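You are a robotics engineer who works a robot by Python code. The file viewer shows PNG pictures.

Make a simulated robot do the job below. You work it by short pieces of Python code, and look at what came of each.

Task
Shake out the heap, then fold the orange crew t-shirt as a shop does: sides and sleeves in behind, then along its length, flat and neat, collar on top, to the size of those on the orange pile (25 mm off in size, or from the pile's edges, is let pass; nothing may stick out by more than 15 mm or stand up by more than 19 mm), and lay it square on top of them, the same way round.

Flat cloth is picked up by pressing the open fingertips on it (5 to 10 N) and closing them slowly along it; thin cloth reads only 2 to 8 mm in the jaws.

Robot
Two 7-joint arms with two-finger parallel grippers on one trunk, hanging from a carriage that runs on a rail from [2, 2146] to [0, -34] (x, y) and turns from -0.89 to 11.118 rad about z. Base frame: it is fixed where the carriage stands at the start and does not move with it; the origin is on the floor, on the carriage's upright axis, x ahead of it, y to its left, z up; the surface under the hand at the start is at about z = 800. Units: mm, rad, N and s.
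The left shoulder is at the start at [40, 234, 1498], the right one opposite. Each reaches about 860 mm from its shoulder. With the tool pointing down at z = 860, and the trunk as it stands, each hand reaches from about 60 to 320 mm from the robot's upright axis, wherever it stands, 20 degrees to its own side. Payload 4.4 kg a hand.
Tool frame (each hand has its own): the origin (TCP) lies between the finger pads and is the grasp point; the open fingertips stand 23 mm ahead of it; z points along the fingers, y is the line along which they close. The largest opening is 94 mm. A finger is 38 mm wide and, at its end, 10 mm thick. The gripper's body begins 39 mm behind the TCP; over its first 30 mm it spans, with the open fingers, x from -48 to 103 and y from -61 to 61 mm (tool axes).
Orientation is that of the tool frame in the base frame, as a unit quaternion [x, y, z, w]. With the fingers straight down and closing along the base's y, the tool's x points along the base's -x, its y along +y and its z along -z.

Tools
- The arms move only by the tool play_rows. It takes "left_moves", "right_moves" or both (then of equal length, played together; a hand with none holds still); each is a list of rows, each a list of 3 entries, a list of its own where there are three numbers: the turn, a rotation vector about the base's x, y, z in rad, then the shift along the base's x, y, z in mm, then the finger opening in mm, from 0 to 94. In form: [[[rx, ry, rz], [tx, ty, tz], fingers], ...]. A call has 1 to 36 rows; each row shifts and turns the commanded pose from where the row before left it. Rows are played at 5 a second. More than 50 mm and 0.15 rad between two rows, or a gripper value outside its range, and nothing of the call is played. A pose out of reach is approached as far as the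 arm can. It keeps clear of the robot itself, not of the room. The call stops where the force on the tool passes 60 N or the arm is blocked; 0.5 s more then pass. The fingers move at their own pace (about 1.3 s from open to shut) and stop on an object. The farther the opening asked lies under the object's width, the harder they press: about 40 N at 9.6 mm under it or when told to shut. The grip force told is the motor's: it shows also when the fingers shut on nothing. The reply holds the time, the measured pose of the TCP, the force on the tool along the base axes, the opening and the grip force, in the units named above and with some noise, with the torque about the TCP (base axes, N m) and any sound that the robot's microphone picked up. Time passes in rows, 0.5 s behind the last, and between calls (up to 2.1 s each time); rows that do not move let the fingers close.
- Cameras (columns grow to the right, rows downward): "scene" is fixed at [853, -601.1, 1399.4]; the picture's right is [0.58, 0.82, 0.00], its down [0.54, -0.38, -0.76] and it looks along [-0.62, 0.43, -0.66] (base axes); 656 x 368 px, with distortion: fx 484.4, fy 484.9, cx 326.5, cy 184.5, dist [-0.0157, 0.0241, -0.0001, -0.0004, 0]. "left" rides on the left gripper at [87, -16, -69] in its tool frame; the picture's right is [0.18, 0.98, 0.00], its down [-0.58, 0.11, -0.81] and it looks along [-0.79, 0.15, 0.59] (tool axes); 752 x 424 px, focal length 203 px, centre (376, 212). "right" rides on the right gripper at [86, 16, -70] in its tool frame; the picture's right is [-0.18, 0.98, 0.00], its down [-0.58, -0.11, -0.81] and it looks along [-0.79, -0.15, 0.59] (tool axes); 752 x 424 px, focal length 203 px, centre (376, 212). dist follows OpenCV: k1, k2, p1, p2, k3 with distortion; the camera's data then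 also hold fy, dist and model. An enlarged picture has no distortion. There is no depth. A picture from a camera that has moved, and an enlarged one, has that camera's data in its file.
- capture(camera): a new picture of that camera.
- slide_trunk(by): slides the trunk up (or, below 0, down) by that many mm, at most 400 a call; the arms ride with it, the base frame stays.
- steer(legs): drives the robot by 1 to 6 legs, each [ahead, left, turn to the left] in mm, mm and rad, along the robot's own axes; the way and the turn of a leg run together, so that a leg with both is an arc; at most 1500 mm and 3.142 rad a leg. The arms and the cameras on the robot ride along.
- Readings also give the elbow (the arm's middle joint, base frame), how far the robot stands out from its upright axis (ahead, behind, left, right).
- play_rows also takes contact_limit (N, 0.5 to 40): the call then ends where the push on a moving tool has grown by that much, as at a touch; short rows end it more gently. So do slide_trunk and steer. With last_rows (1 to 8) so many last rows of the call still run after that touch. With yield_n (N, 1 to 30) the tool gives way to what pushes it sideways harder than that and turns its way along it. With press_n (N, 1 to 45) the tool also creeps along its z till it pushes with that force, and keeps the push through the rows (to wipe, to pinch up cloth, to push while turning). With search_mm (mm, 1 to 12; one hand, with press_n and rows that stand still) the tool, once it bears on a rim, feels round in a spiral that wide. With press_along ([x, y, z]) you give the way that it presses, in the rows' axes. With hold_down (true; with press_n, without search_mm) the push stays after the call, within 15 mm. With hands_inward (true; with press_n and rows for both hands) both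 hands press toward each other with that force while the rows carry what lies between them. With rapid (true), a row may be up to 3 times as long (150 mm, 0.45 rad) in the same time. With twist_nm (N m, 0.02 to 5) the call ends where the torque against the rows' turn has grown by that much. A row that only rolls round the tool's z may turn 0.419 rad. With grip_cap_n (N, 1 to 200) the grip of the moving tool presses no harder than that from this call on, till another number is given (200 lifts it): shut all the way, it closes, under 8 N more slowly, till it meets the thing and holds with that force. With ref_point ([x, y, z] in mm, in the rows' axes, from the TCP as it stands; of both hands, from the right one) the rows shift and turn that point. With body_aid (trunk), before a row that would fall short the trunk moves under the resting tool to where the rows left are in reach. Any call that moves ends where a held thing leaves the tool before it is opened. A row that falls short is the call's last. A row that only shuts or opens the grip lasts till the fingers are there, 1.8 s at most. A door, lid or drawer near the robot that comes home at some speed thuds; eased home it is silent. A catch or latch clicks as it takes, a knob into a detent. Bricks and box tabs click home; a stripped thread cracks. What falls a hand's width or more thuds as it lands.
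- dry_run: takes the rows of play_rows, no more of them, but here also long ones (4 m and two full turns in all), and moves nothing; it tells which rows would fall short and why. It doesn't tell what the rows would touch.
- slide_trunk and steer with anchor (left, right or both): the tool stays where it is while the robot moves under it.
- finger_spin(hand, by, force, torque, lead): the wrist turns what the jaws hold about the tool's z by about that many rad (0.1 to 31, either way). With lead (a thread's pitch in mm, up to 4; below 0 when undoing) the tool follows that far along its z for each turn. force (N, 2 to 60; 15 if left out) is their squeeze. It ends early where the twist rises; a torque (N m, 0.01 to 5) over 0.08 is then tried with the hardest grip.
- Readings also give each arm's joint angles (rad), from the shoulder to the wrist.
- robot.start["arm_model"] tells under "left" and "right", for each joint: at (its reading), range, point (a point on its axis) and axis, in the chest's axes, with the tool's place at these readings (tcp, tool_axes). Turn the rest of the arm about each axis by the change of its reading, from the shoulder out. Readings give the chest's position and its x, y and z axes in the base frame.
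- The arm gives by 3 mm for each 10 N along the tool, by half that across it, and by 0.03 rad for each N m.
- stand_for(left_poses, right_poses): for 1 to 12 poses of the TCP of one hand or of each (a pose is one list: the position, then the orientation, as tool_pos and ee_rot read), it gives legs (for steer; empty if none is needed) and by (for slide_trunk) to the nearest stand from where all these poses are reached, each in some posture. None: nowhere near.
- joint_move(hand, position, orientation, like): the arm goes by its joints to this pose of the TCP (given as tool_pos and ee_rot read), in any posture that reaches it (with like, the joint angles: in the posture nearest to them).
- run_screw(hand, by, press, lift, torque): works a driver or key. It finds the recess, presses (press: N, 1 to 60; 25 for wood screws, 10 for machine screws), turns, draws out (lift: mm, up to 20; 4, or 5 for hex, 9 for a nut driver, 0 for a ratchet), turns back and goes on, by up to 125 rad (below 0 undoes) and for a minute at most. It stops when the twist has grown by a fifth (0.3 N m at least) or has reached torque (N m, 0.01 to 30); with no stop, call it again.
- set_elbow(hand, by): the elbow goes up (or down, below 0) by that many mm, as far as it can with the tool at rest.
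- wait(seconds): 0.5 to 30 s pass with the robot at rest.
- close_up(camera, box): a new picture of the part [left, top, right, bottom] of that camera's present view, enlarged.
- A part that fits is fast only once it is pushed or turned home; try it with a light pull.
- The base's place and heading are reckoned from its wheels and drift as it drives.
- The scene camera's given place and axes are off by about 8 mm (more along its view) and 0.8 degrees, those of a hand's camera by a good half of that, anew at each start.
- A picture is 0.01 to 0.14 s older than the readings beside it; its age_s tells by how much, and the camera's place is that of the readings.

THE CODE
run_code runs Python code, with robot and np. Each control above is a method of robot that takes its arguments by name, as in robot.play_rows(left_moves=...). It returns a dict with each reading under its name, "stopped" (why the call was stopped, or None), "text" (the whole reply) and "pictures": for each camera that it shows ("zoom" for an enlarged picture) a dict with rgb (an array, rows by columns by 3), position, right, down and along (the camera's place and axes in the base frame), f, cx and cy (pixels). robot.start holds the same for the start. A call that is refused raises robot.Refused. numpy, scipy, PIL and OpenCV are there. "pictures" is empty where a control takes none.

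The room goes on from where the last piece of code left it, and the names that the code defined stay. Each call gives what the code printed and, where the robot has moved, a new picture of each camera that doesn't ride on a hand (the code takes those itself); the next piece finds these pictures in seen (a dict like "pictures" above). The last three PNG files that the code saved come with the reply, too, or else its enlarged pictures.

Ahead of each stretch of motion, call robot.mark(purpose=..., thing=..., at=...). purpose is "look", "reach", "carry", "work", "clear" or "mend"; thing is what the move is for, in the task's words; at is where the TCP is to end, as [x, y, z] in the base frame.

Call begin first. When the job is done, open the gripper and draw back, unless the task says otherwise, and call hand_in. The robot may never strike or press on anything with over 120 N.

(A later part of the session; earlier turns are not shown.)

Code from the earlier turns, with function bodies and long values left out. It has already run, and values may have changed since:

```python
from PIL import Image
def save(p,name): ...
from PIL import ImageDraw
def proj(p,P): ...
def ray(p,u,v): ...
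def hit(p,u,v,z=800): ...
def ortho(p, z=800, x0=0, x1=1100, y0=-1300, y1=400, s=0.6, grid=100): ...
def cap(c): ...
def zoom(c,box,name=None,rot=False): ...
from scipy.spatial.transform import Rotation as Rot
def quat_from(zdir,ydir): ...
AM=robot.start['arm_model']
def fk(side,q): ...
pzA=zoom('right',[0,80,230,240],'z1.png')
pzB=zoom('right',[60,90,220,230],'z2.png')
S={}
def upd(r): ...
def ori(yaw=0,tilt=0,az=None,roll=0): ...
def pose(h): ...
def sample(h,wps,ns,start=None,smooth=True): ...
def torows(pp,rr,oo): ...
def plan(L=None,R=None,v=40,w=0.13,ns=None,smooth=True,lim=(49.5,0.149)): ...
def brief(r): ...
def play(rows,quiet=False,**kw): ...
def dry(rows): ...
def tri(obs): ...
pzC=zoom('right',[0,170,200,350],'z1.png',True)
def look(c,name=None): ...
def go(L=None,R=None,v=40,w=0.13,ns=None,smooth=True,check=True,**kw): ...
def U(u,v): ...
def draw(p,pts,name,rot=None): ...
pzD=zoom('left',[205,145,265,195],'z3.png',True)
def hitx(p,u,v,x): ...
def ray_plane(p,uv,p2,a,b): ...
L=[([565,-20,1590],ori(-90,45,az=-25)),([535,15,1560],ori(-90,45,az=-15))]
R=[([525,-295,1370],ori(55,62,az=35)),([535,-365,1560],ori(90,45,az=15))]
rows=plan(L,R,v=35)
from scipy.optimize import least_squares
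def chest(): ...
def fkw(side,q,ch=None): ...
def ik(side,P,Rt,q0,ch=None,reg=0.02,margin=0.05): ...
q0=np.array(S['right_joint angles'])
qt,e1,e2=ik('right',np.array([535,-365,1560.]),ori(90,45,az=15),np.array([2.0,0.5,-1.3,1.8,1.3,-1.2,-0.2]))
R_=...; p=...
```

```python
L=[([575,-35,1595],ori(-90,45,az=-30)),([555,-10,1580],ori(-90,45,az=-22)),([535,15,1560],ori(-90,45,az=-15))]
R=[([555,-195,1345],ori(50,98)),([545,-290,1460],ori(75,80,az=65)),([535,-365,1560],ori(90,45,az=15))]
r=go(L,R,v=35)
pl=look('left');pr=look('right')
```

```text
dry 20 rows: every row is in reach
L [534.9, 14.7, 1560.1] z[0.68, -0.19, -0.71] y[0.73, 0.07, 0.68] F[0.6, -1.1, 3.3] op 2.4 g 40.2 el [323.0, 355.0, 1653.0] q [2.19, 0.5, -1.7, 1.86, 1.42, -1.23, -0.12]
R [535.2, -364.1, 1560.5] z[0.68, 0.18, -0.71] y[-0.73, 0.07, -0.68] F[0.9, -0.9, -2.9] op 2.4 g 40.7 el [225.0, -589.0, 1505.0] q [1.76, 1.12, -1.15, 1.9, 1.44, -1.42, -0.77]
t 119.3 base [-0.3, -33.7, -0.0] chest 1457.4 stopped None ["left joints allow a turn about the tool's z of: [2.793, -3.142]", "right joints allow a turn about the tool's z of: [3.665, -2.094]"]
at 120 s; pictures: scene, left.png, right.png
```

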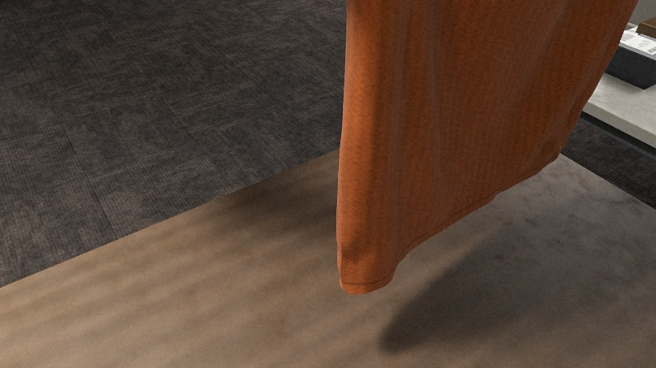

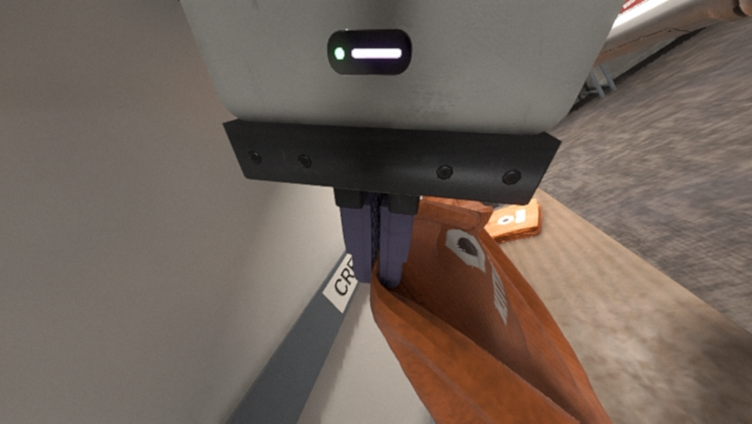

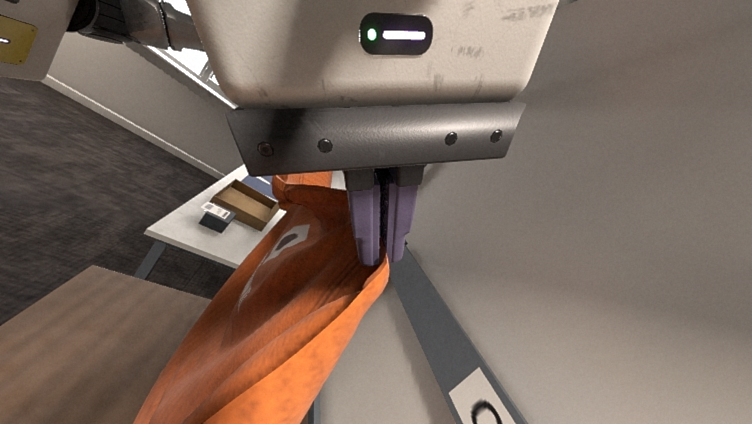

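```python
r=go(R=[([535,-440,1560],None)],v=8,contact_limit=10)
zl=zoom('left',[230,140,370,240],'z1.png',True); zr=zoom('right',[380,170,520,270],'z2.png',True)
```

```text
dry 10 rows: every row is in reach
L [534.8, 13.9, 1560.1] z[0.68, -0.19, -0.71] y[0.73, 0.08, 0.68] F[0.7, -4.3, 3.1] op 2.4 g 40.7 el [323.0, 355.0, 1652.0] q [2.18, 0.5, -1.7, 1.86, 1.42, -1.23, -0.12]
R [534.7, -439.9, 1560.0] z[0.69, 0.19, -0.7] y[-0.72, 0.08, -0.69] F[1.3, 2.8, -2.5] op 2.4 g 39.7 el [189.0, -609.0, 1494.0] q [1.72, 1.23, -1.11, 1.8, 1.51, -1.39, -0.98]
t 125.1 base [-0.3, -33.7, -0.0] chest 1457.4 stopped None ["right joints allow a turn about the tool's z of: [3.84, -1.92]"]
at 126 s; pictures: scene, z1.png, z2.png
```

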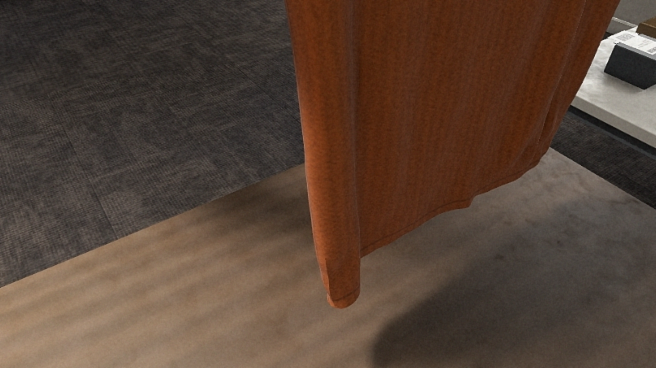

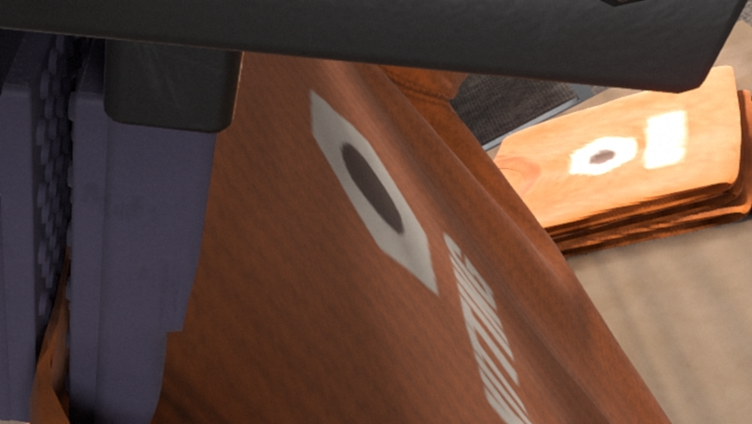

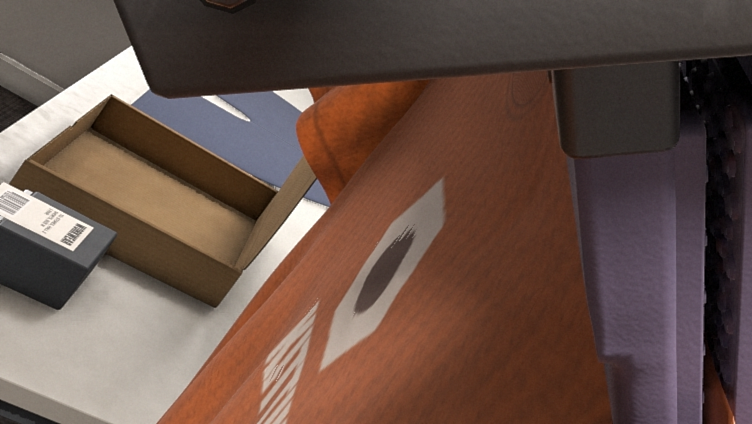

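```python
seq=[(50,18,70),(0,0,0),(-80,-18,-110),(0,0,0),(80,12,110),(0,0,0),(-80,-20,-110),(0,0,0),(30,-4,40),(0,0,0),(0,0,0),(0,0,0)]
rows={'left':[[[0,0,0],[a,b,c],0] for a,b,c in seq],'right':[[[0,0,0],[a,-b,c],0] for a,b,c in seq]}
d=dry(rows)
if 'every row' in d['text']:
    r=play(rows,rapid=True)
    pl=look('left');pr=look('right')
```

```text
dry 12 rows: every row is in reach
L [534.8, 2.8, 1560.3] z[0.68, -0.18, -0.71] y[0.73, 0.07, 0.68] F[-0.6, -1.4, 2.0] op 2.4 g 40.4 el [325.0, 344.0, 1658.0] q [2.2, 0.47, -1.71, 1.85, 1.43, -1.23, -0.1]
R [534.5, -428.2, 1559.7] z[0.69, 0.18, -0.7] y[-0.72, 0.07, -0.69] F[1.3, -2.0, -4.2] op 2.4 g 39.3 el [193.0, -607.0, 1497.0] q [1.74, 1.22, -1.13, 1.82, 1.5, -1.39, -0.95]
t 129.5 base [-0.3, -33.7, -0.0] chest 1457.6 stopped None ["left joints allow a turn about the tool's z of: [2.793, -3.142]", "right joints allow a turn about the tool's z of: [3.84, -1.92]"]
at 130 s; pictures: scene, left.png, right.png
```

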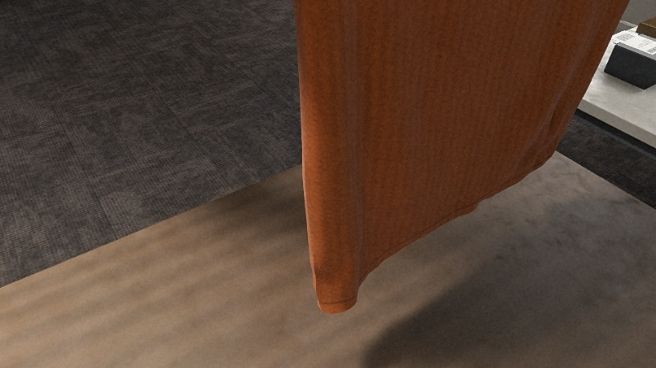

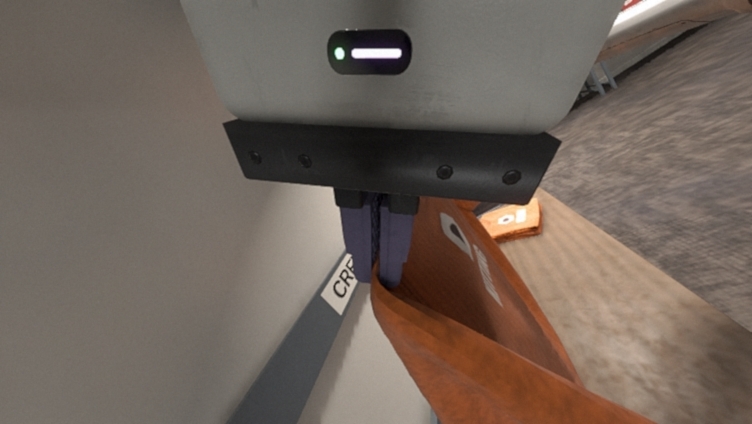

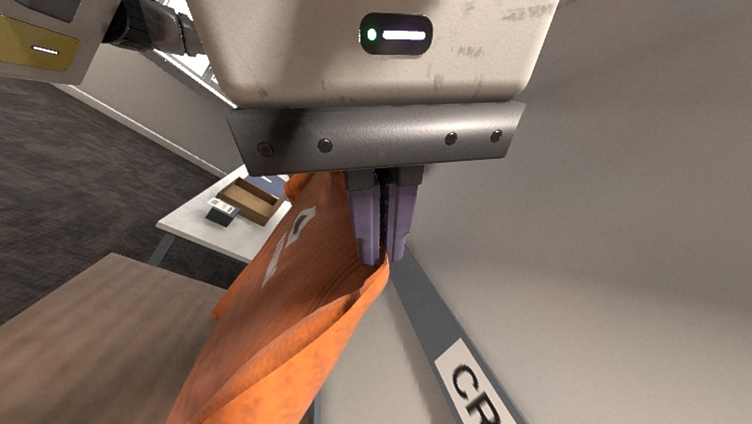

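```python
robot.mark(purpose='carry',thing='orange crew t-shirt (lay it face down)',at=[685,125,830])
L=[([640,110,1490],ori(-160,25,az=40))]
R=[([500,-300,1490],ori(115,20,az=-40))]
r=go(L,R,v=30)
pl=look('left');pr=look('right')
```

```text
dry 12 rows: every row is in reach
L [640.1, 108.4, 1489.6] z[0.32, 0.27, -0.91] y[0.37, -0.92, -0.14] F[-2.3, -7.4, 0.6] op 2.4 g 40.1 el [362.0, 301.0, 1625.0] q [2.08, 0.34, -1.9, 1.32, 1.63, -1.57, -1.9]
R [499.8, -298.9, 1489.9] z[0.26, -0.22, -0.94] y[-0.89, -0.44, -0.15] F[0.9, 3.8, 0.2] op 2.4 g 40.2 el [284.0, -530.0, 1565.0] q [1.98, 0.86, -1.57, 1.91, 1.58, -1.83, -1.0]
t 133.6 base [-0.3, -33.7, -0.0] chest 1457.6 stopped None ["left joints allow a turn about the tool's z of: [1.047, -4.887]", "right joints allow a turn about the tool's z of: [4.014, -1.92]"]
at 134 s; pictures: scene, left.png, right.png
```

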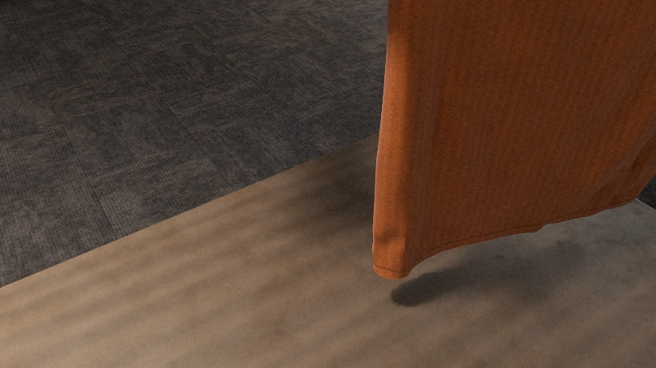

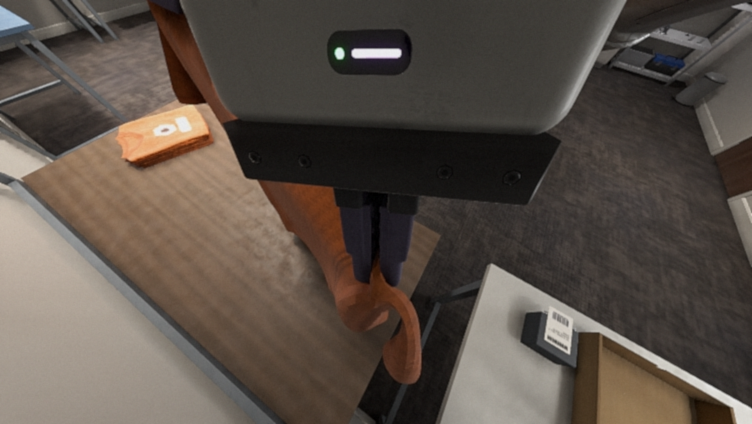

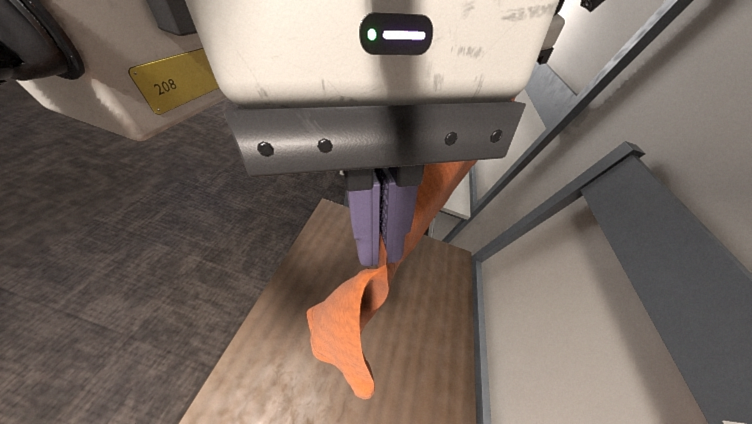

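```python
pzE=zoom('left',[525,245,645,330]); ortho(pzE,z=855,x0=200,x1=800,y0=-1450,y1=-850,s=1.2,grid=50).save('o1.png')
zl=zoom('left',[290,20,520,250],'z1.png',True); zr=zoom('right',[300,10,480,190],'z2.png',True)
```

```text
at 137 s; pictures: o1.png, z1.png, z2.png
```

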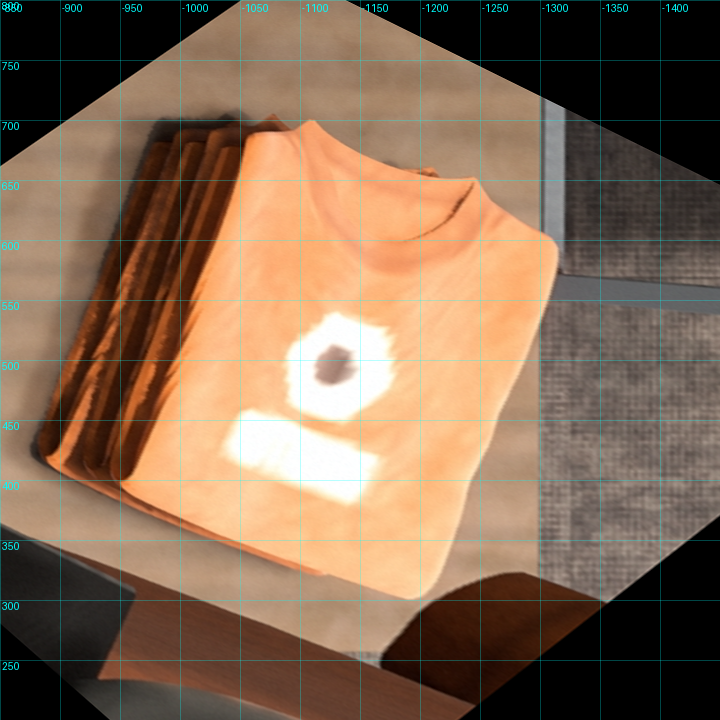

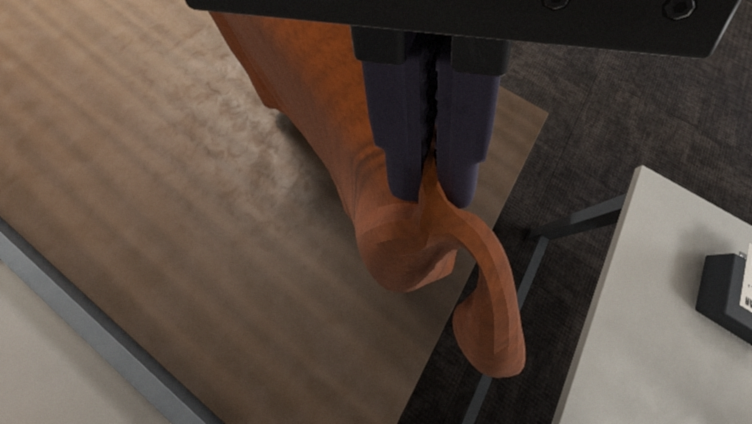

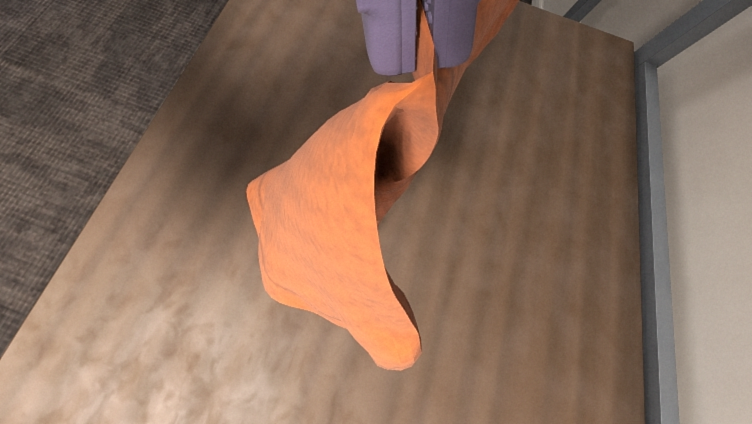

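```python
r=upd(robot.steer(legs=[[0,0,-0.85]])); brief(r)
L=[([670,-515,1440],ori(-212,35,az=-25)),([672,-470,1375],ori(-212,33,az=-25)),([675,-190,1130],ori(-208,25,az=-25))]
R=[([272,-515,1440],ori(38,20,az=-120)),([272,-470,1375],ori(38,20,az=-120)),([272,-190,1130],ori(30,15,az=-110))]
rows=plan(L,R,v=[35,35,38]); d=dry(rows)
```

```text
L [529.1, -417.6, 1489.7] z[0.41, -0.06, -0.91] y[-0.44, -0.88, -0.15] F[-7.1, -2.6, 2.3] op 2.4 g 39.2 el [488.0, -83.0, 1625.0] q [2.08, 0.34, -1.9, 1.31, 1.64, -1.57, -1.9]
R [131.5, -582.8, 1489.9] z[0.01, -0.34, -0.94] y[-0.92, 0.37, -0.15] F[3.0, 1.5, 0.3] op 2.4 g 39.8 el [-185.0, -575.0, 1565.0] q [1.98, 0.86, -1.57, 1.91, 1.58, -1.83, -1.0]
t 139.6 base [0.0, -30.5, -0.846] chest 1457.6 stopped None []
dry 20 rows: every row is in reach
at 140 s; pictures: scene
```

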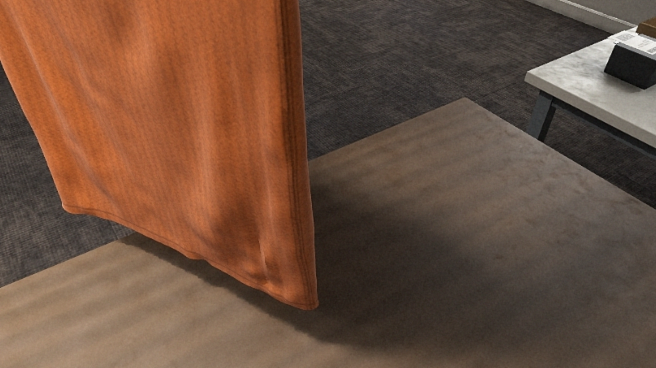

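```python
ps=cap('scene')
def hity(p,u,v,y):
    d=ray(p,u,v); return p['position']+d*(y-p['position'][1])/d[1]
print(hity(ps,312,308,-425),hitx(ps,312,308,540))
L=[([670,-520,1470],ori(-212,35,az=-25)),([672,-470,1410],ori(-212,33,az=-25)),([675,-185,1150],ori(-208,25,az=-25))]
R=[([272,-520,1470],ori(38,20,az=-120)),([272,-470,1410],ori(38,20,az=-120)),([272,-185,1150],ori(30,15,az=-110))]
r=go(L,R,v=[35,35,38])
pl=look('left');pr=look('right')
```

```text
[ 573.48 -425.    923.89] [ 540.   -403.9   866.92]
dry 21 rows: left hand would fall short: row 5, 6 (row 5: the arm is stretched; short by 6.0 mm and 0.0 rad; another posture of the arm reaches the last pose; with body_aid the robot looks for a place from which the rows are in reach)
Traceback (most recent call last):
  File "code55", line 8, in <module>
    r=go(L,R,v=[35,35,38])
  File "code15", line 6, in go
    if 'every row is in reach' not in d['text']: raise RuntimeError('not played')
                                                 ^^^^^^^^^^^^^^^^^^^^^^^^^^^^^^^^
RuntimeError: not played
at 143 s; pictures: scene
```

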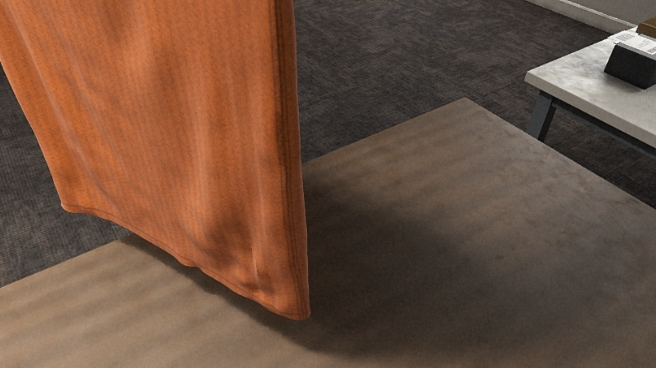

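```python
L=[([670,-503,1460],ori(-212,35,az=-25)),([672,-455,1400],ori(-212,33,az=-25)),([675,-180,1150],ori(-208,25,az=-25))]
R=[([272,-503,1460],ori(38,20,az=-120)),([272,-455,1400],ori(38,20,az=-120)),([272,-180,1150],ori(30,15,az=-110))]
r=go(L,R,v=[35,35,38])
pl=look('left');pr=look('right')
```

```text
dry 19 rows: every row is in reach
L [674.2, -180.4, 1150.5] z[0.39, -0.18, -0.9] y[-0.46, -0.89, -0.02] F[0.0, -2.0, 0.6] op 2.4 g 40.2 el [576.0, 132.0, 1456.0] q [1.65, 1.02, -2.14, 1.73, 1.03, -0.93, -1.79]
R [271.8, -179.8, 1150.0] z[-0.09, -0.25, -0.97] y[-0.5, 0.85, -0.17] F[-1.4, -0.1, 0.1] op 2.4 g 40.3 el [169.0, -416.0, 1436.0] q [1.55, -0.21, -2.0, 1.88, 1.43, -1.44, 0.75]
t 147.0 base [0.1, -30.6, -0.848] chest 1456.1 stopped None ["left joints allow a turn about the tool's z of: [1.222, -5.061]", "right joints allow a turn about the tool's z of: [2.269, -3.665]"]
at 148 s; pictures: scene, left.png, right.png
```

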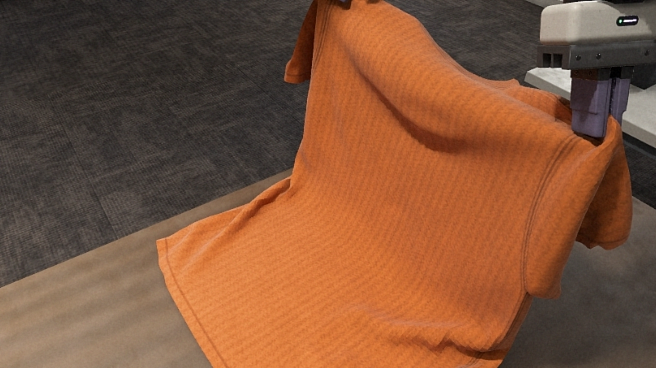

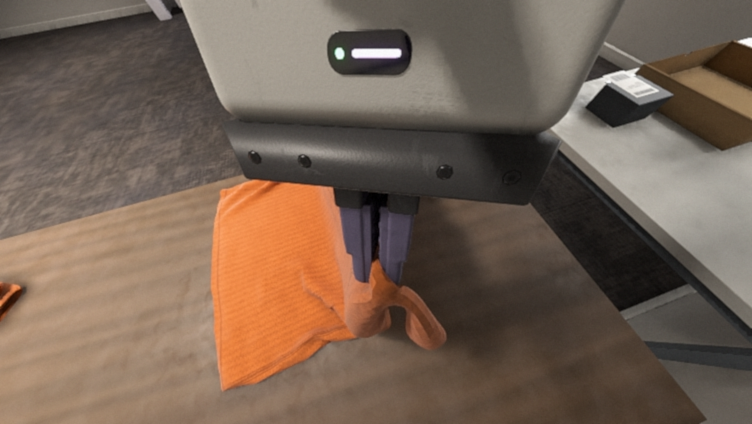

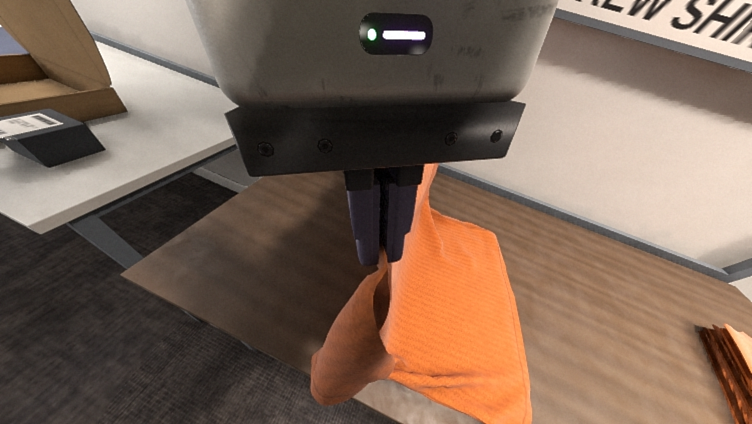

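```python
def drive(dy=0,turn=0,**kw):
    h=S['robot x, y, heading'][2]
    legs=[]
    if dy: legs.append([dy*np.sin(h),dy*np.cos(h),0])
    if turn: legs.append([0,0,turn])
    r=upd(robot.steer(legs=legs,**kw)); brief(r); return r
r=drive(290,anchor='both')
r=upd(robot.slide_trunk(by=-150,anchor='both')); brief(r)
L=[([680,-20,985],ori(-200,25,az=-10)),([682,115,850],ori(-195,22,az=-40))]
R=[([266,-20,985],ori(22,15,az=-130)),([264,115,850],ori(15,18,az=-120))]
rows=plan(L,R,v=[35,30]); d=dry(rows)
```

```text
L [673.7, -180.4, 1150.0] z[0.39, -0.18, -0.9] y[-0.46, -0.89, -0.02] F[-2.1, -0.1, 2.5] op 2.4 g 39.9 el [469.0, 128.0, 1389.0] q [1.41, 0.16, -1.9, 0.52, 1.44, -0.97, -2.26]
R [271.2, -180.0, 1150.3] z[-0.09, -0.25, -0.97] y[-0.5, 0.85, -0.17] F[-0.5, 1.4, 0.5] op 2.4 g 40.2 el [27.0, -258.0, 1470.0] q [1.65, 0.31, -2.11, 1.71, 1.4, -1.26, 0.09]
t 156.7 base [4.8, 261.6, -0.849] chest 1457.3 stopped None []
L [673.3, -180.2, 1150.9] z[0.39, -0.18, -0.9] y[-0.46, -0.89, -0.02] F[-1.1, -1.4, 0.7] op 2.4 g 40.1 el [498.0, 154.0, 1330.0] q [1.66, 0.26, -1.87, 0.76, 1.47, -1.18, -2.22]
R [271.2, -179.7, 1150.9] z[-0.09, -0.25, -0.97] y[-0.5, 0.85, -0.17] F[-1.2, -0.1, 1.2] op 2.4 g 40.3 el [-3.0, -257.0, 1408.0] q [1.89, 0.37, -1.98, 1.81, 1.63, -1.43, 0.01]
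t 159.9 base [4.8, 261.7, -0.849] chest 1307.3 stopped None []
dry 14 rows: every row is in reach
at 160 s; pictures: scene
```

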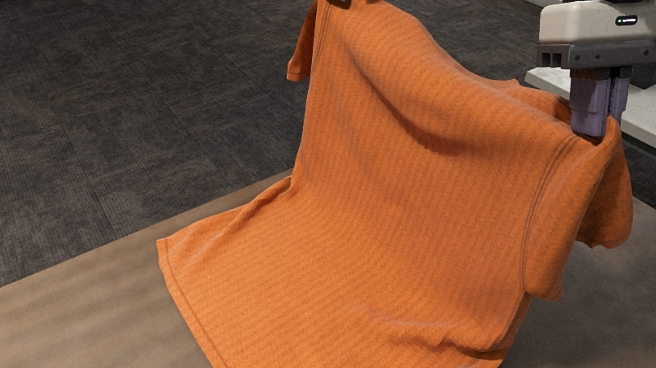

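```python
L=[([686,5,1010],ori(-200,28,az=-20)),([686,112,885],ori(-195,32,az=-60))]
R=[([260,5,1010],ori(22,20,az=-130)),([258,112,885],ori(15,30,az=-105))]
r=go(L,R,v=[35,28])
pl=look('left');pr=look('right')
```

```text
dry 13 rows: every row is in reach
L [686.0, 112.3, 884.8] z[0.27, -0.46, -0.85] y[-0.31, -0.87, 0.37] F[-4.0, -0.5, 4.0] op 2.4 g 40.1 el [569.0, 425.0, 1233.0] q [1.29, 1.0, -2.02, 1.48, 0.96, -0.39, -1.59]
R [258.4, 113.1, 884.7] z[-0.13, -0.48, -0.87] y[-0.29, 0.86, -0.43] F[-0.5, 0.8, 0.3] op 2.4 g 40.2 el [163.0, -80.0, 1167.0] q [1.21, -0.29, -2.14, 1.63, 1.14, -1.68, 1.01]
t 164.3 base [4.8, 261.7, -0.849] chest 1308.1 stopped None ["left joints allow a turn about the tool's z of: [2.094, -6.109]", "right joints allow a turn about the tool's z of: [2.094, -4.014]"]
at 165 s; pictures: scene, left.png, right.png
```

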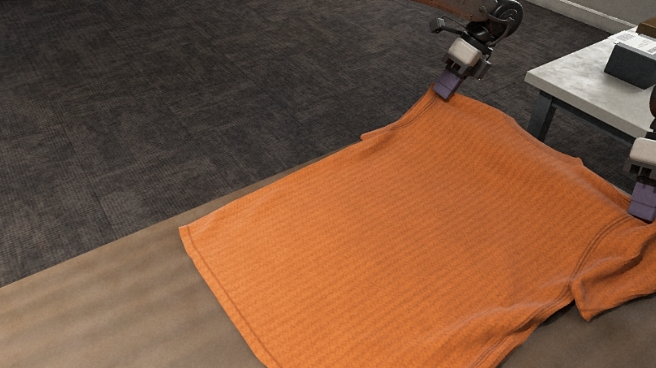

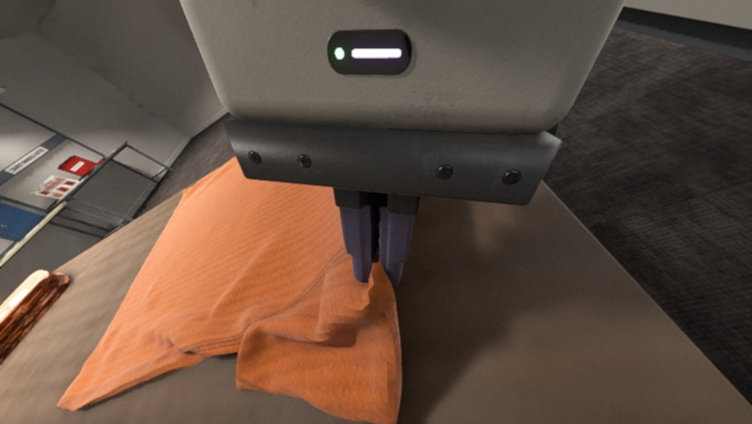

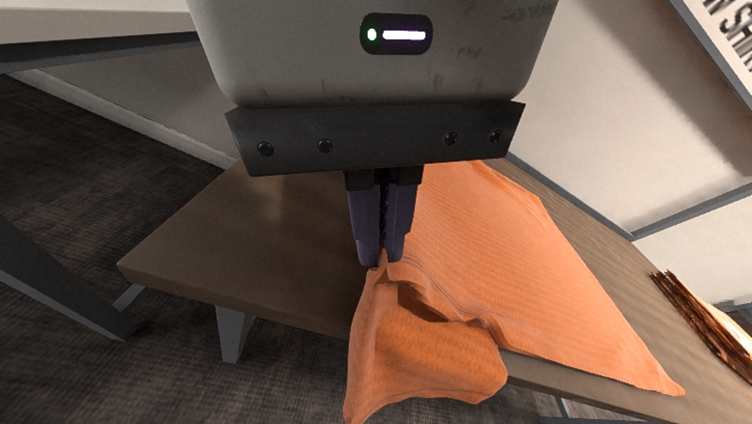

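```python
L=[([683,128,838],ori(-188,32,az=-70))]
R=[([259,128,838],ori(8,32,az=-98))]
r=go(L,R,v=18)
robot.mark(purpose='clear',thing='orange crew t-shirt',at=[680,170,960])
L=[([683,130,838],None,30),([683,165,885],None,40),([640,170,1080],ori(-170,12,az=-90),60)]
R=[([259,130,838],None,30),([259,165,885],None,40),([270,60,1120],ori(-15,5,az=-90),60)]
r=go(L,R,ns=[3,3,7])
pl=look('left');pr=look('right')
```

```text
dry 3 rows: every row is in reach
L [683.1, 127.5, 837.8] z[0.18, -0.5, -0.85] y[-0.19, -0.86, 0.47] F[-1.9, -2.9, 3.4] op 2.4 g 40.0 el [567.0, 409.0, 1218.0] q [1.26, 0.95, -2.14, 1.34, 1.31, -0.18, -1.76]
R [258.4, 127.0, 838.1] z[-0.07, -0.52, -0.85] y[-0.16, 0.85, -0.51] F[-2.8, -0.2, -0.6] op 2.4 g 39.7 el [147.0, -56.0, 1116.0] q [1.04, -0.3, -2.17, 1.52, 0.94, -1.72, 1.1]
t 166.0 base [4.8, 261.7, -0.849] chest 1307.6 stopped None ["left joints allow a turn about the tool's z of: [3.665, -5.236]", "right joints allow a turn about the tool's z of: [2.269, -4.189]"]
dry 14 rows: every row is in reach
L [640.3, 169.8, 1080.1] z[-0.0, -0.2, -0.98] y[0.18, -0.96, 0.2] F[0.1, -1.5, 2.0] op 60.5 g 0.0 el [557.0, 509.0, 1318.0] q [1.74, 1.26, -1.97, 1.83, 1.6, -1.12, -1.57]
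R [269.9, 59.4, 1119.8] z[-0.0, -0.09, -1.0] y[0.26, 0.96, -0.08] F[-3.4, -0.9, 0.8] op 60.2 g 0.1 el [99.0, -205.0, 1263.0] q [1.45, 0.08, -1.55, 2.05, 1.43, -1.71, 1.37]
t 170.3 base [4.8, 261.7, -0.849] chest 1306.9 stopped None ["left joints allow a turn about the tool's z of: [1.396, -4.538]", "right joints allow a turn about the tool's z of: [1.571, -4.363]"]
at 170 s; pictures: scene, left.png, right.png
```

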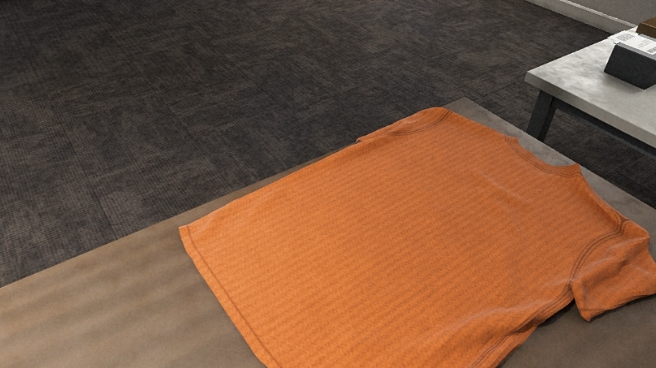

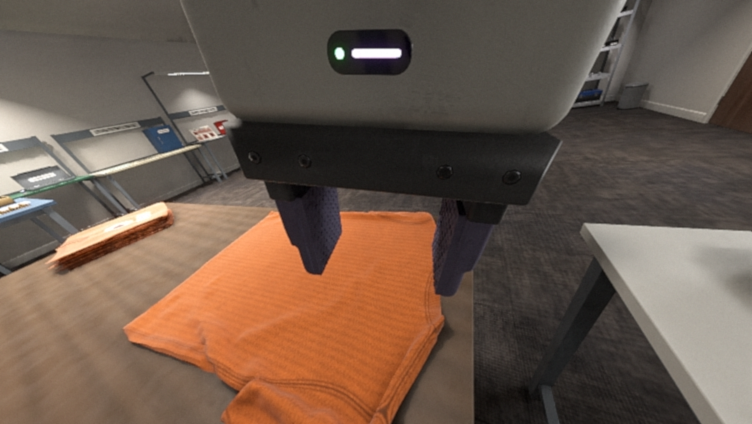

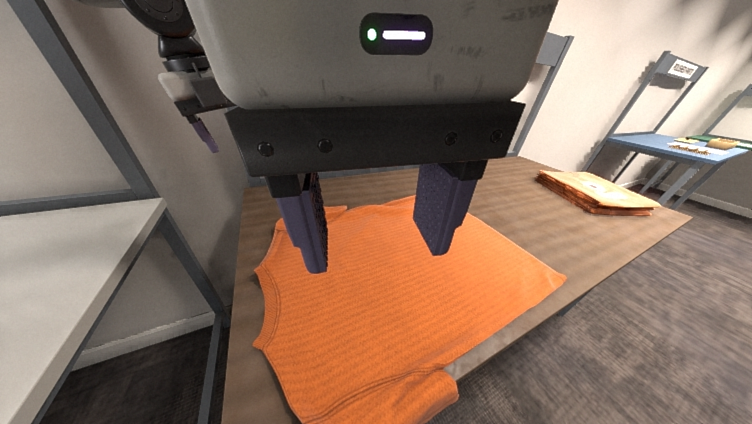

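```python
ps=cap('scene')
kw=dict(z=804,x0=100,x1=980,y0=-600,y1=280,s=1.0,grid=50)
ortho(ps,**kw).save('os.png');ortho(pl,**kw).save('ol.png');ortho(pr,**kw).save('or.png')
flat=dict(s=ps,l=pl,r=pr)
```

```text
at 170 s; pictures: os.png, ol.png, or.png
```

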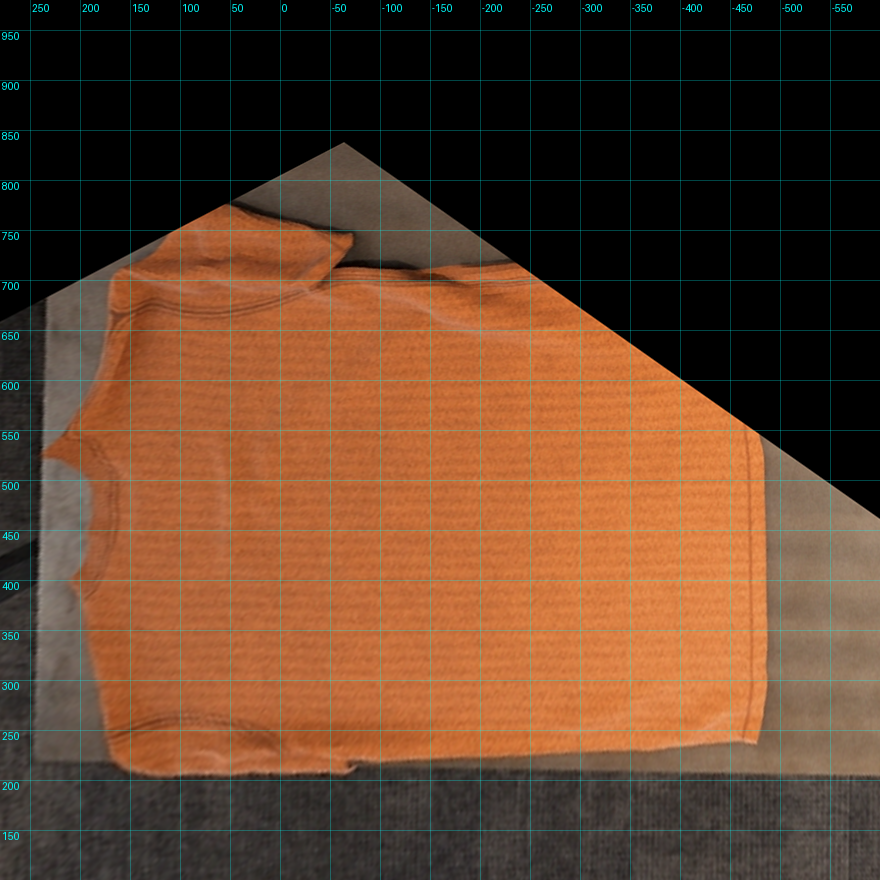

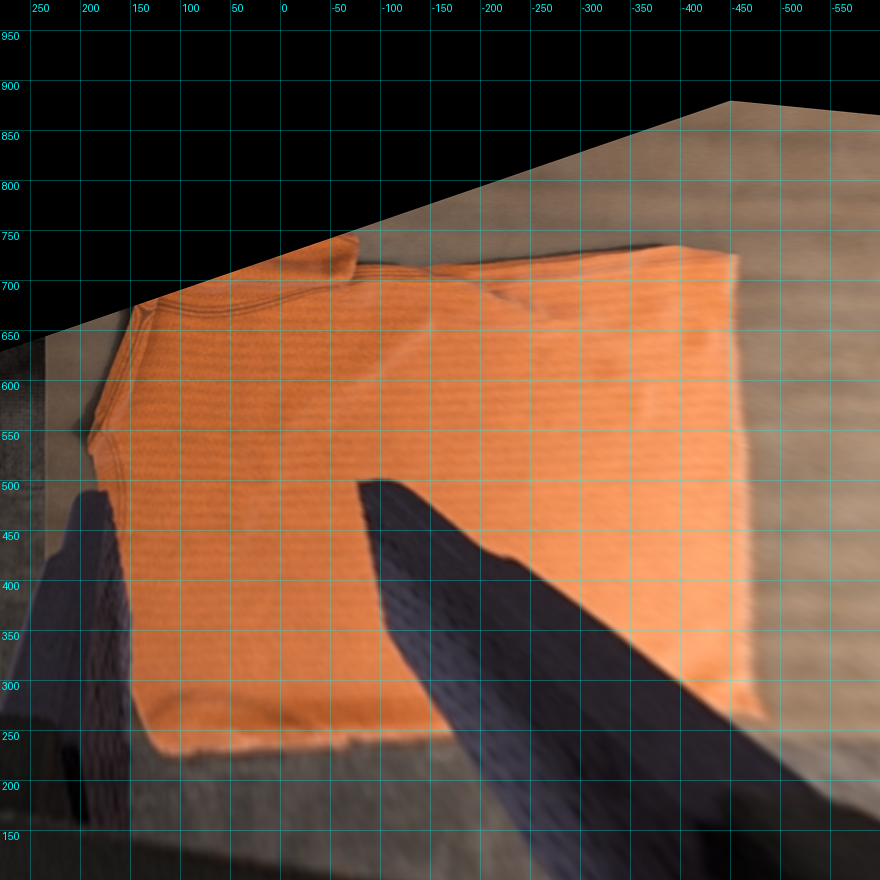

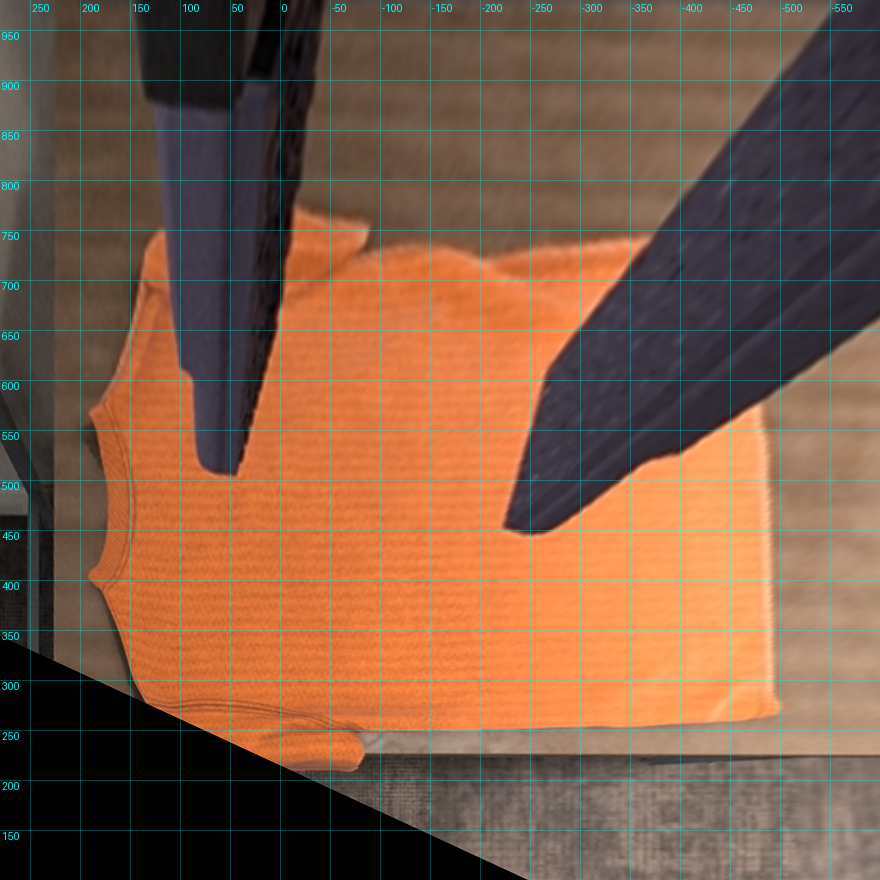

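```python
def zoom_at(c,P,half=60,base=None):
    base=base or cap(c); H,W=base['rgb'].shape[:2]
    pts=proj(base,np.array([[P[0]+a,P[1]+b,P[2]] for a in(-half,half) for b in(-half,half)]))
    if np.isnan(pts).any(): return None
    l,t=np.floor(pts.min(0));r_,b=np.ceil(pts.max(0))
    l,t,r_,b=max(l,0),max(t,0),min(r_,W),min(b,H)
    if r_-l<8 or b-t<8: return None
    try: return robot.close_up(camera=c,box=[int(l),int(t),int(r_),int(b)])['pictures']['zoom']
    except Exception as e: return None
def tiles(feats,cams,name,half=45,s=2.6):
    n=int(2*half*s); im=Image.new('RGB',(n*len(feats),n*len(cams))); T={}
    for j,c in enumerate(cams):
        base=cap(c)
        for i,P in enumerate(feats):
            p=zoom_at(c,P,half,base)
            if p is None: continue
            o=ortho(p,z=P[2],x0=P[0]-half,x1=P[0]+half,y0=P[1]-half,y1=P[1]+half,s=s,grid=0)
            im.paste(o,(i*n,j*n)); T[(i,j)]=(c,p,P)
    d=ImageDraw.Draw(im)
    for i in range(len(feats)): d.line([(i*n,0),(i*n,im.size[1])],fill=(255,255,255))
    for j in range(len(cams)): d.line([(0,j*n),(im.size[0],j*n)],fill=(255,255,255))
    im.save(name)
    def pick(u,v):
        i,j=int(u//n),int(v//n); c,p,P=T[(i,j)]
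        X=[P[0]+half-(v-j*n+.5)/s,P[1]+half-(u-i*n+.5)/s,P[2]]
        return (c,p,*proj(p,X))
    return pick
cams=['scene','left','right']
pk1=tiles([[255,-485,808],[400,185,812],[545,195,815],[675,140,815]],cams,'t1.png')
pk2=tiles([[745,-75,810],[222,235,800],[265,120,815],[725,-460,808]],cams,'t2.png')
pk3=tiles([[400,-955,850],[695,-1080,855],[495,-1135,855],[305,-1205,850]],['left','right'],'t3.png',half=60,s=2)
```

```text
at 170 s; pictures: t1.png, t2.png, t3.png
```

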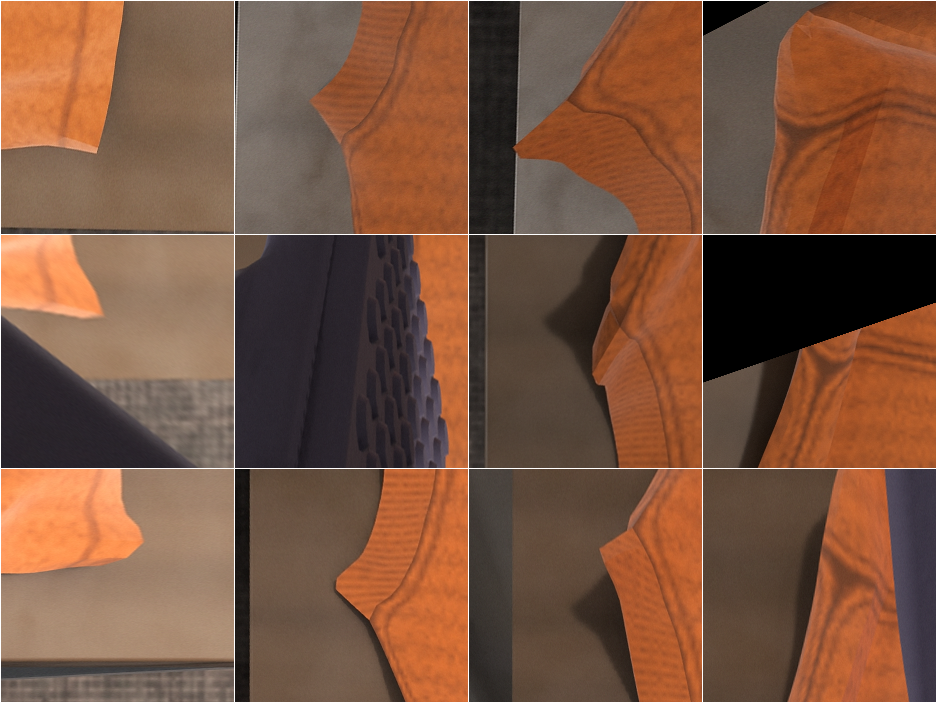

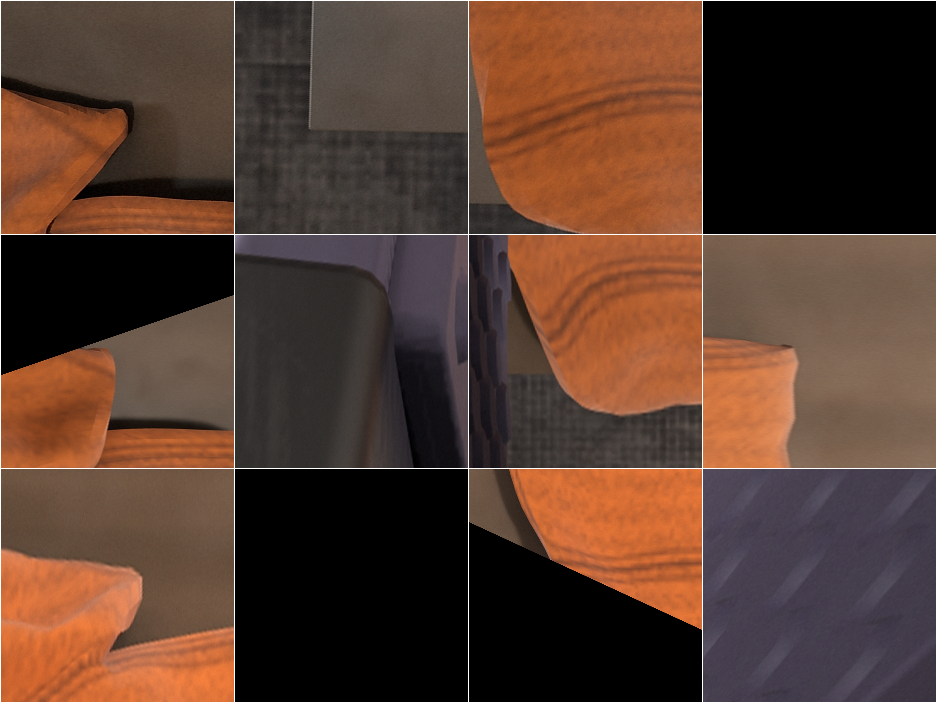

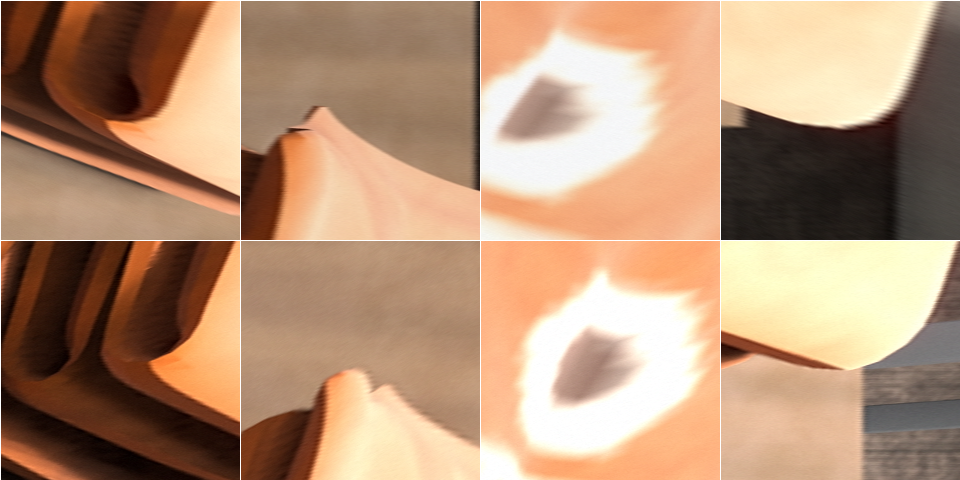

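```python
def opick(c,p,z,x1,y1,s,u,v): return (c,p,*proj(p,[x1-(v+.5)/s,y1-(u+.5)/s,z]))
PTS=[[pk1(76,146),pk1(80,313),pk1(86,561)],
 [pk1(311,101),pk1(337,585)],[pk1(343,143),pk1(371,620)],
 [pk1(514,149),pk1(594,378),pk1(600,549)],[pk1(568,101),pk1(611,304),pk1(631,529)],
 [pk1(792,133),pk1(826,370),pk1(850,577)],
 [pk2(124,112),pk2(112,353),pk2(139,574)],
 [pk3(537,110),pk3(596,368),('right',pzB,257,265),('left',pzD,*U(276,213)),('right',pzC,*U(612,213)),opick('left',pzE,855,800,-850,1.2,333,365)],
 [pk3(320,106),pk3(385,385),('right',pzB,505,397),opick('left',pzE,855,800,-850,1.2,311,121)],
 [pk3(135,97),pk3(178,345),('right',pzB,287,125),('left',pzD,*U(535,290)),opick('left',pzE,855,800,-850,1.2,122,480)]]
EDG=[('n',pk1(20,229)),('n',pk1(220,233)),('n',pk1(120,379)),('n',pk1(225,379)),('n',pk1(20,659)),('n',pk1(220,658)),('n',pk2(520,374)),('n',pk2(310,128)),('n',pk2(460,132)),
 ('l',pk2(310,128)),('l',pk1(519,10)),('l',pk1(514,220)),('l',pk1(486,250)),('l',pk1(486,450)),('l',pk1(250,480)),('l',pk1(250,690)),('l',pk1(513,480)),('l',pk1(513,690)),
 ('r',opick('right',pzA,835,850,-850,1.3,622,100)),('r',opick('right',pzA,835,850,-850,1.3,622,230)),('r',opick('left',pzD,855,800,-850,1.2,534,450)),('r',opick('left',pzD,855,800,-850,1.2,534,570)),
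 ('r',opick('left',pzE,855,800,-850,1.2,541,120)),('r',opick('left',pzE,855,800,-850,1.2,538,540)),('r',pk3(864,440)),('n',opick('left',pzD,855,800,-850,1.2,420,670)),('n',opick('left',pzE,855,800,-850,1.2,360,652)),
 ('n',opick('scene',flat['s'],804,980,280,1,870,775)),('l',opick('right',flat['r'],804,980,280,1,54,60))]
CAL={c:np.zeros(6) for c in cams}
def fix(p,c,cal=None):
    e=(cal or CAL)[c]; raw=p.get('raw',p); M=np.stack([raw['right'],raw['down'],raw['along']],1)
    M2=M@Rot.from_rotvec(e[:3]).as_matrix(); q=dict(raw); q['raw']=raw
    q['right'],q['down'],q['along']=M2.T; q['position']=raw['position']+M@e[3:]; return q
TZ=(800,4)
def bundle():
    X0=[tri([(o[1],o[2],o[3]) for o in ob])[0] for ob in PTS]
    def f(x,rep=False):
        cal={c:x[6*i:6*i+6]*np.array([.01]*3+[1]*3) for i,c in enumerate(cams)}
        xn,yl,yr,yaw,zt=x[18:23]; res=[]
        for i,c in enumerate(cams):
            k=1 if c=='scene' else .6
            res+=list(x[6*i:6*i+3]/(1.0*k))+list(x[6*i+3:6*i+6]/(6*k))
        res+=[(zt-TZ[0])/TZ[1],yaw/10]
        for k,ob in enumerate(PTS):
            X=x[23+3*k:26+3*k]
            for c,p,u,v in ob:
                q=fix(p,c,cal); d=ray(q,u,v); w=X-q['position']; e=np.cross(w,d); res+=list(e/(0.5+np.linalg.norm(w)*0.002))
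        for t,(c,p,u,v) in EDG:
            q=fix(p,c,cal); H=hit(q,u,v,zt); a=yaw/1000; dist=np.linalg.norm(H-q['position'])
            e={'n':H[0]+a*H[1]-xn,'l':H[1]-a*H[0]-yl,'r':H[1]-a*H[0]-yr}[t]
            res.append(e/(0.5+dist*0.002*(3 if t=='r' else 1)))
        return np.array(res)
    x0=np.concatenate([np.zeros(18),[225,230,-1380,0,800],np.ravel(X0)])
    s=least_squares(f,x0,loss='soft_l1')
    for i,c in enumerate(cams): CAL[c]=s.x[6*i:6*i+6]*np.array([.01]*3+[1]*3); print(c,np.degrees(CAL[c][:3]),CAL[c][3:])
    print('table',s.x[18:23]); print(s.x[23:].reshape(-1,3)); print('res',np.round(s.fun[20:],1))
    return s
sb=bundle()
```

```text
scene [-0.39 -0.1  -0.93] [-1.34  7.17  9.32]
left [-0.09 -0.08 -0.02] [6.18 2.69 1.37]
right [ 0.21 -0.04 -0.07] [ 0.41 -0.49 -1.14]
table [  225.91   229.61 -1412.57    -2.7    798.86]
[[  263.12  -477.5    806.52]
 [  402.85   193.56   802.  ]
 [  388.27   179.79   803.31]
 [  540.58   186.27   829.75]
 [  560.58   178.3    817.4 ]
 [  667.27   130.78   819.83]
 [  744.26   -82.62   808.78]
 [  492.37 -1143.98   849.69]
 [  698.32 -1138.79   841.36]
 [  398.24  -963.18   853.36]]
res [ 0.2 -0.1 -0.2 -1.4  0.3  1.3  1.   0.4 -0.4  0.2 -0.  -0.2 -0.1  0.1 -0.   0.  -0.  -0.  -0.   0.  -0.  -0.3 -0.2 -0.1 -0.   0.1 -0.   0.1 -0.1
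  0.   1.   1.7  1.9  0.3 -0.8 -0.1 -0.4  0.1 -0.4  0.4 -0.4 -0.6  0.6  0.3 -0.2 -0.8  0.  -1.1 -0.4 -0.8 -0.6 -0.1  0.7 -0.6  0.1 -0.4  0.4 -0.1
  0.1 -0.3 -0.2  0.  -0.3  0.1  0.  -0.  -0.  -0.   0.1  0.1 -0.1  0.3  0.1 -0.1  0.1  0.1  0.  -0.1  0.4  0.1  0.2 -0.4 -0.2 -0.1  0.1  0.1 -0.1
 -0.3 -0.9  3.8 -0.6 -0.4  0.9  0.1  0.4 -0.5  0.2  0.5 -0.8  0.4  0.  -0.2 -0.2 -0.2 -0.1 -0.   0.   0.3  0.4 -0.  -0.1 -0.6  0.1 -0.2 -0.1 -0.2
  0.2  0.1  0.2  0.1  0.2  0.  -0.  -0.  -0.1 -0.1 -0.1  0.1 -0.1 -0.2  0.1]
at 170 s; pictures: none, as the robot has not moved
```

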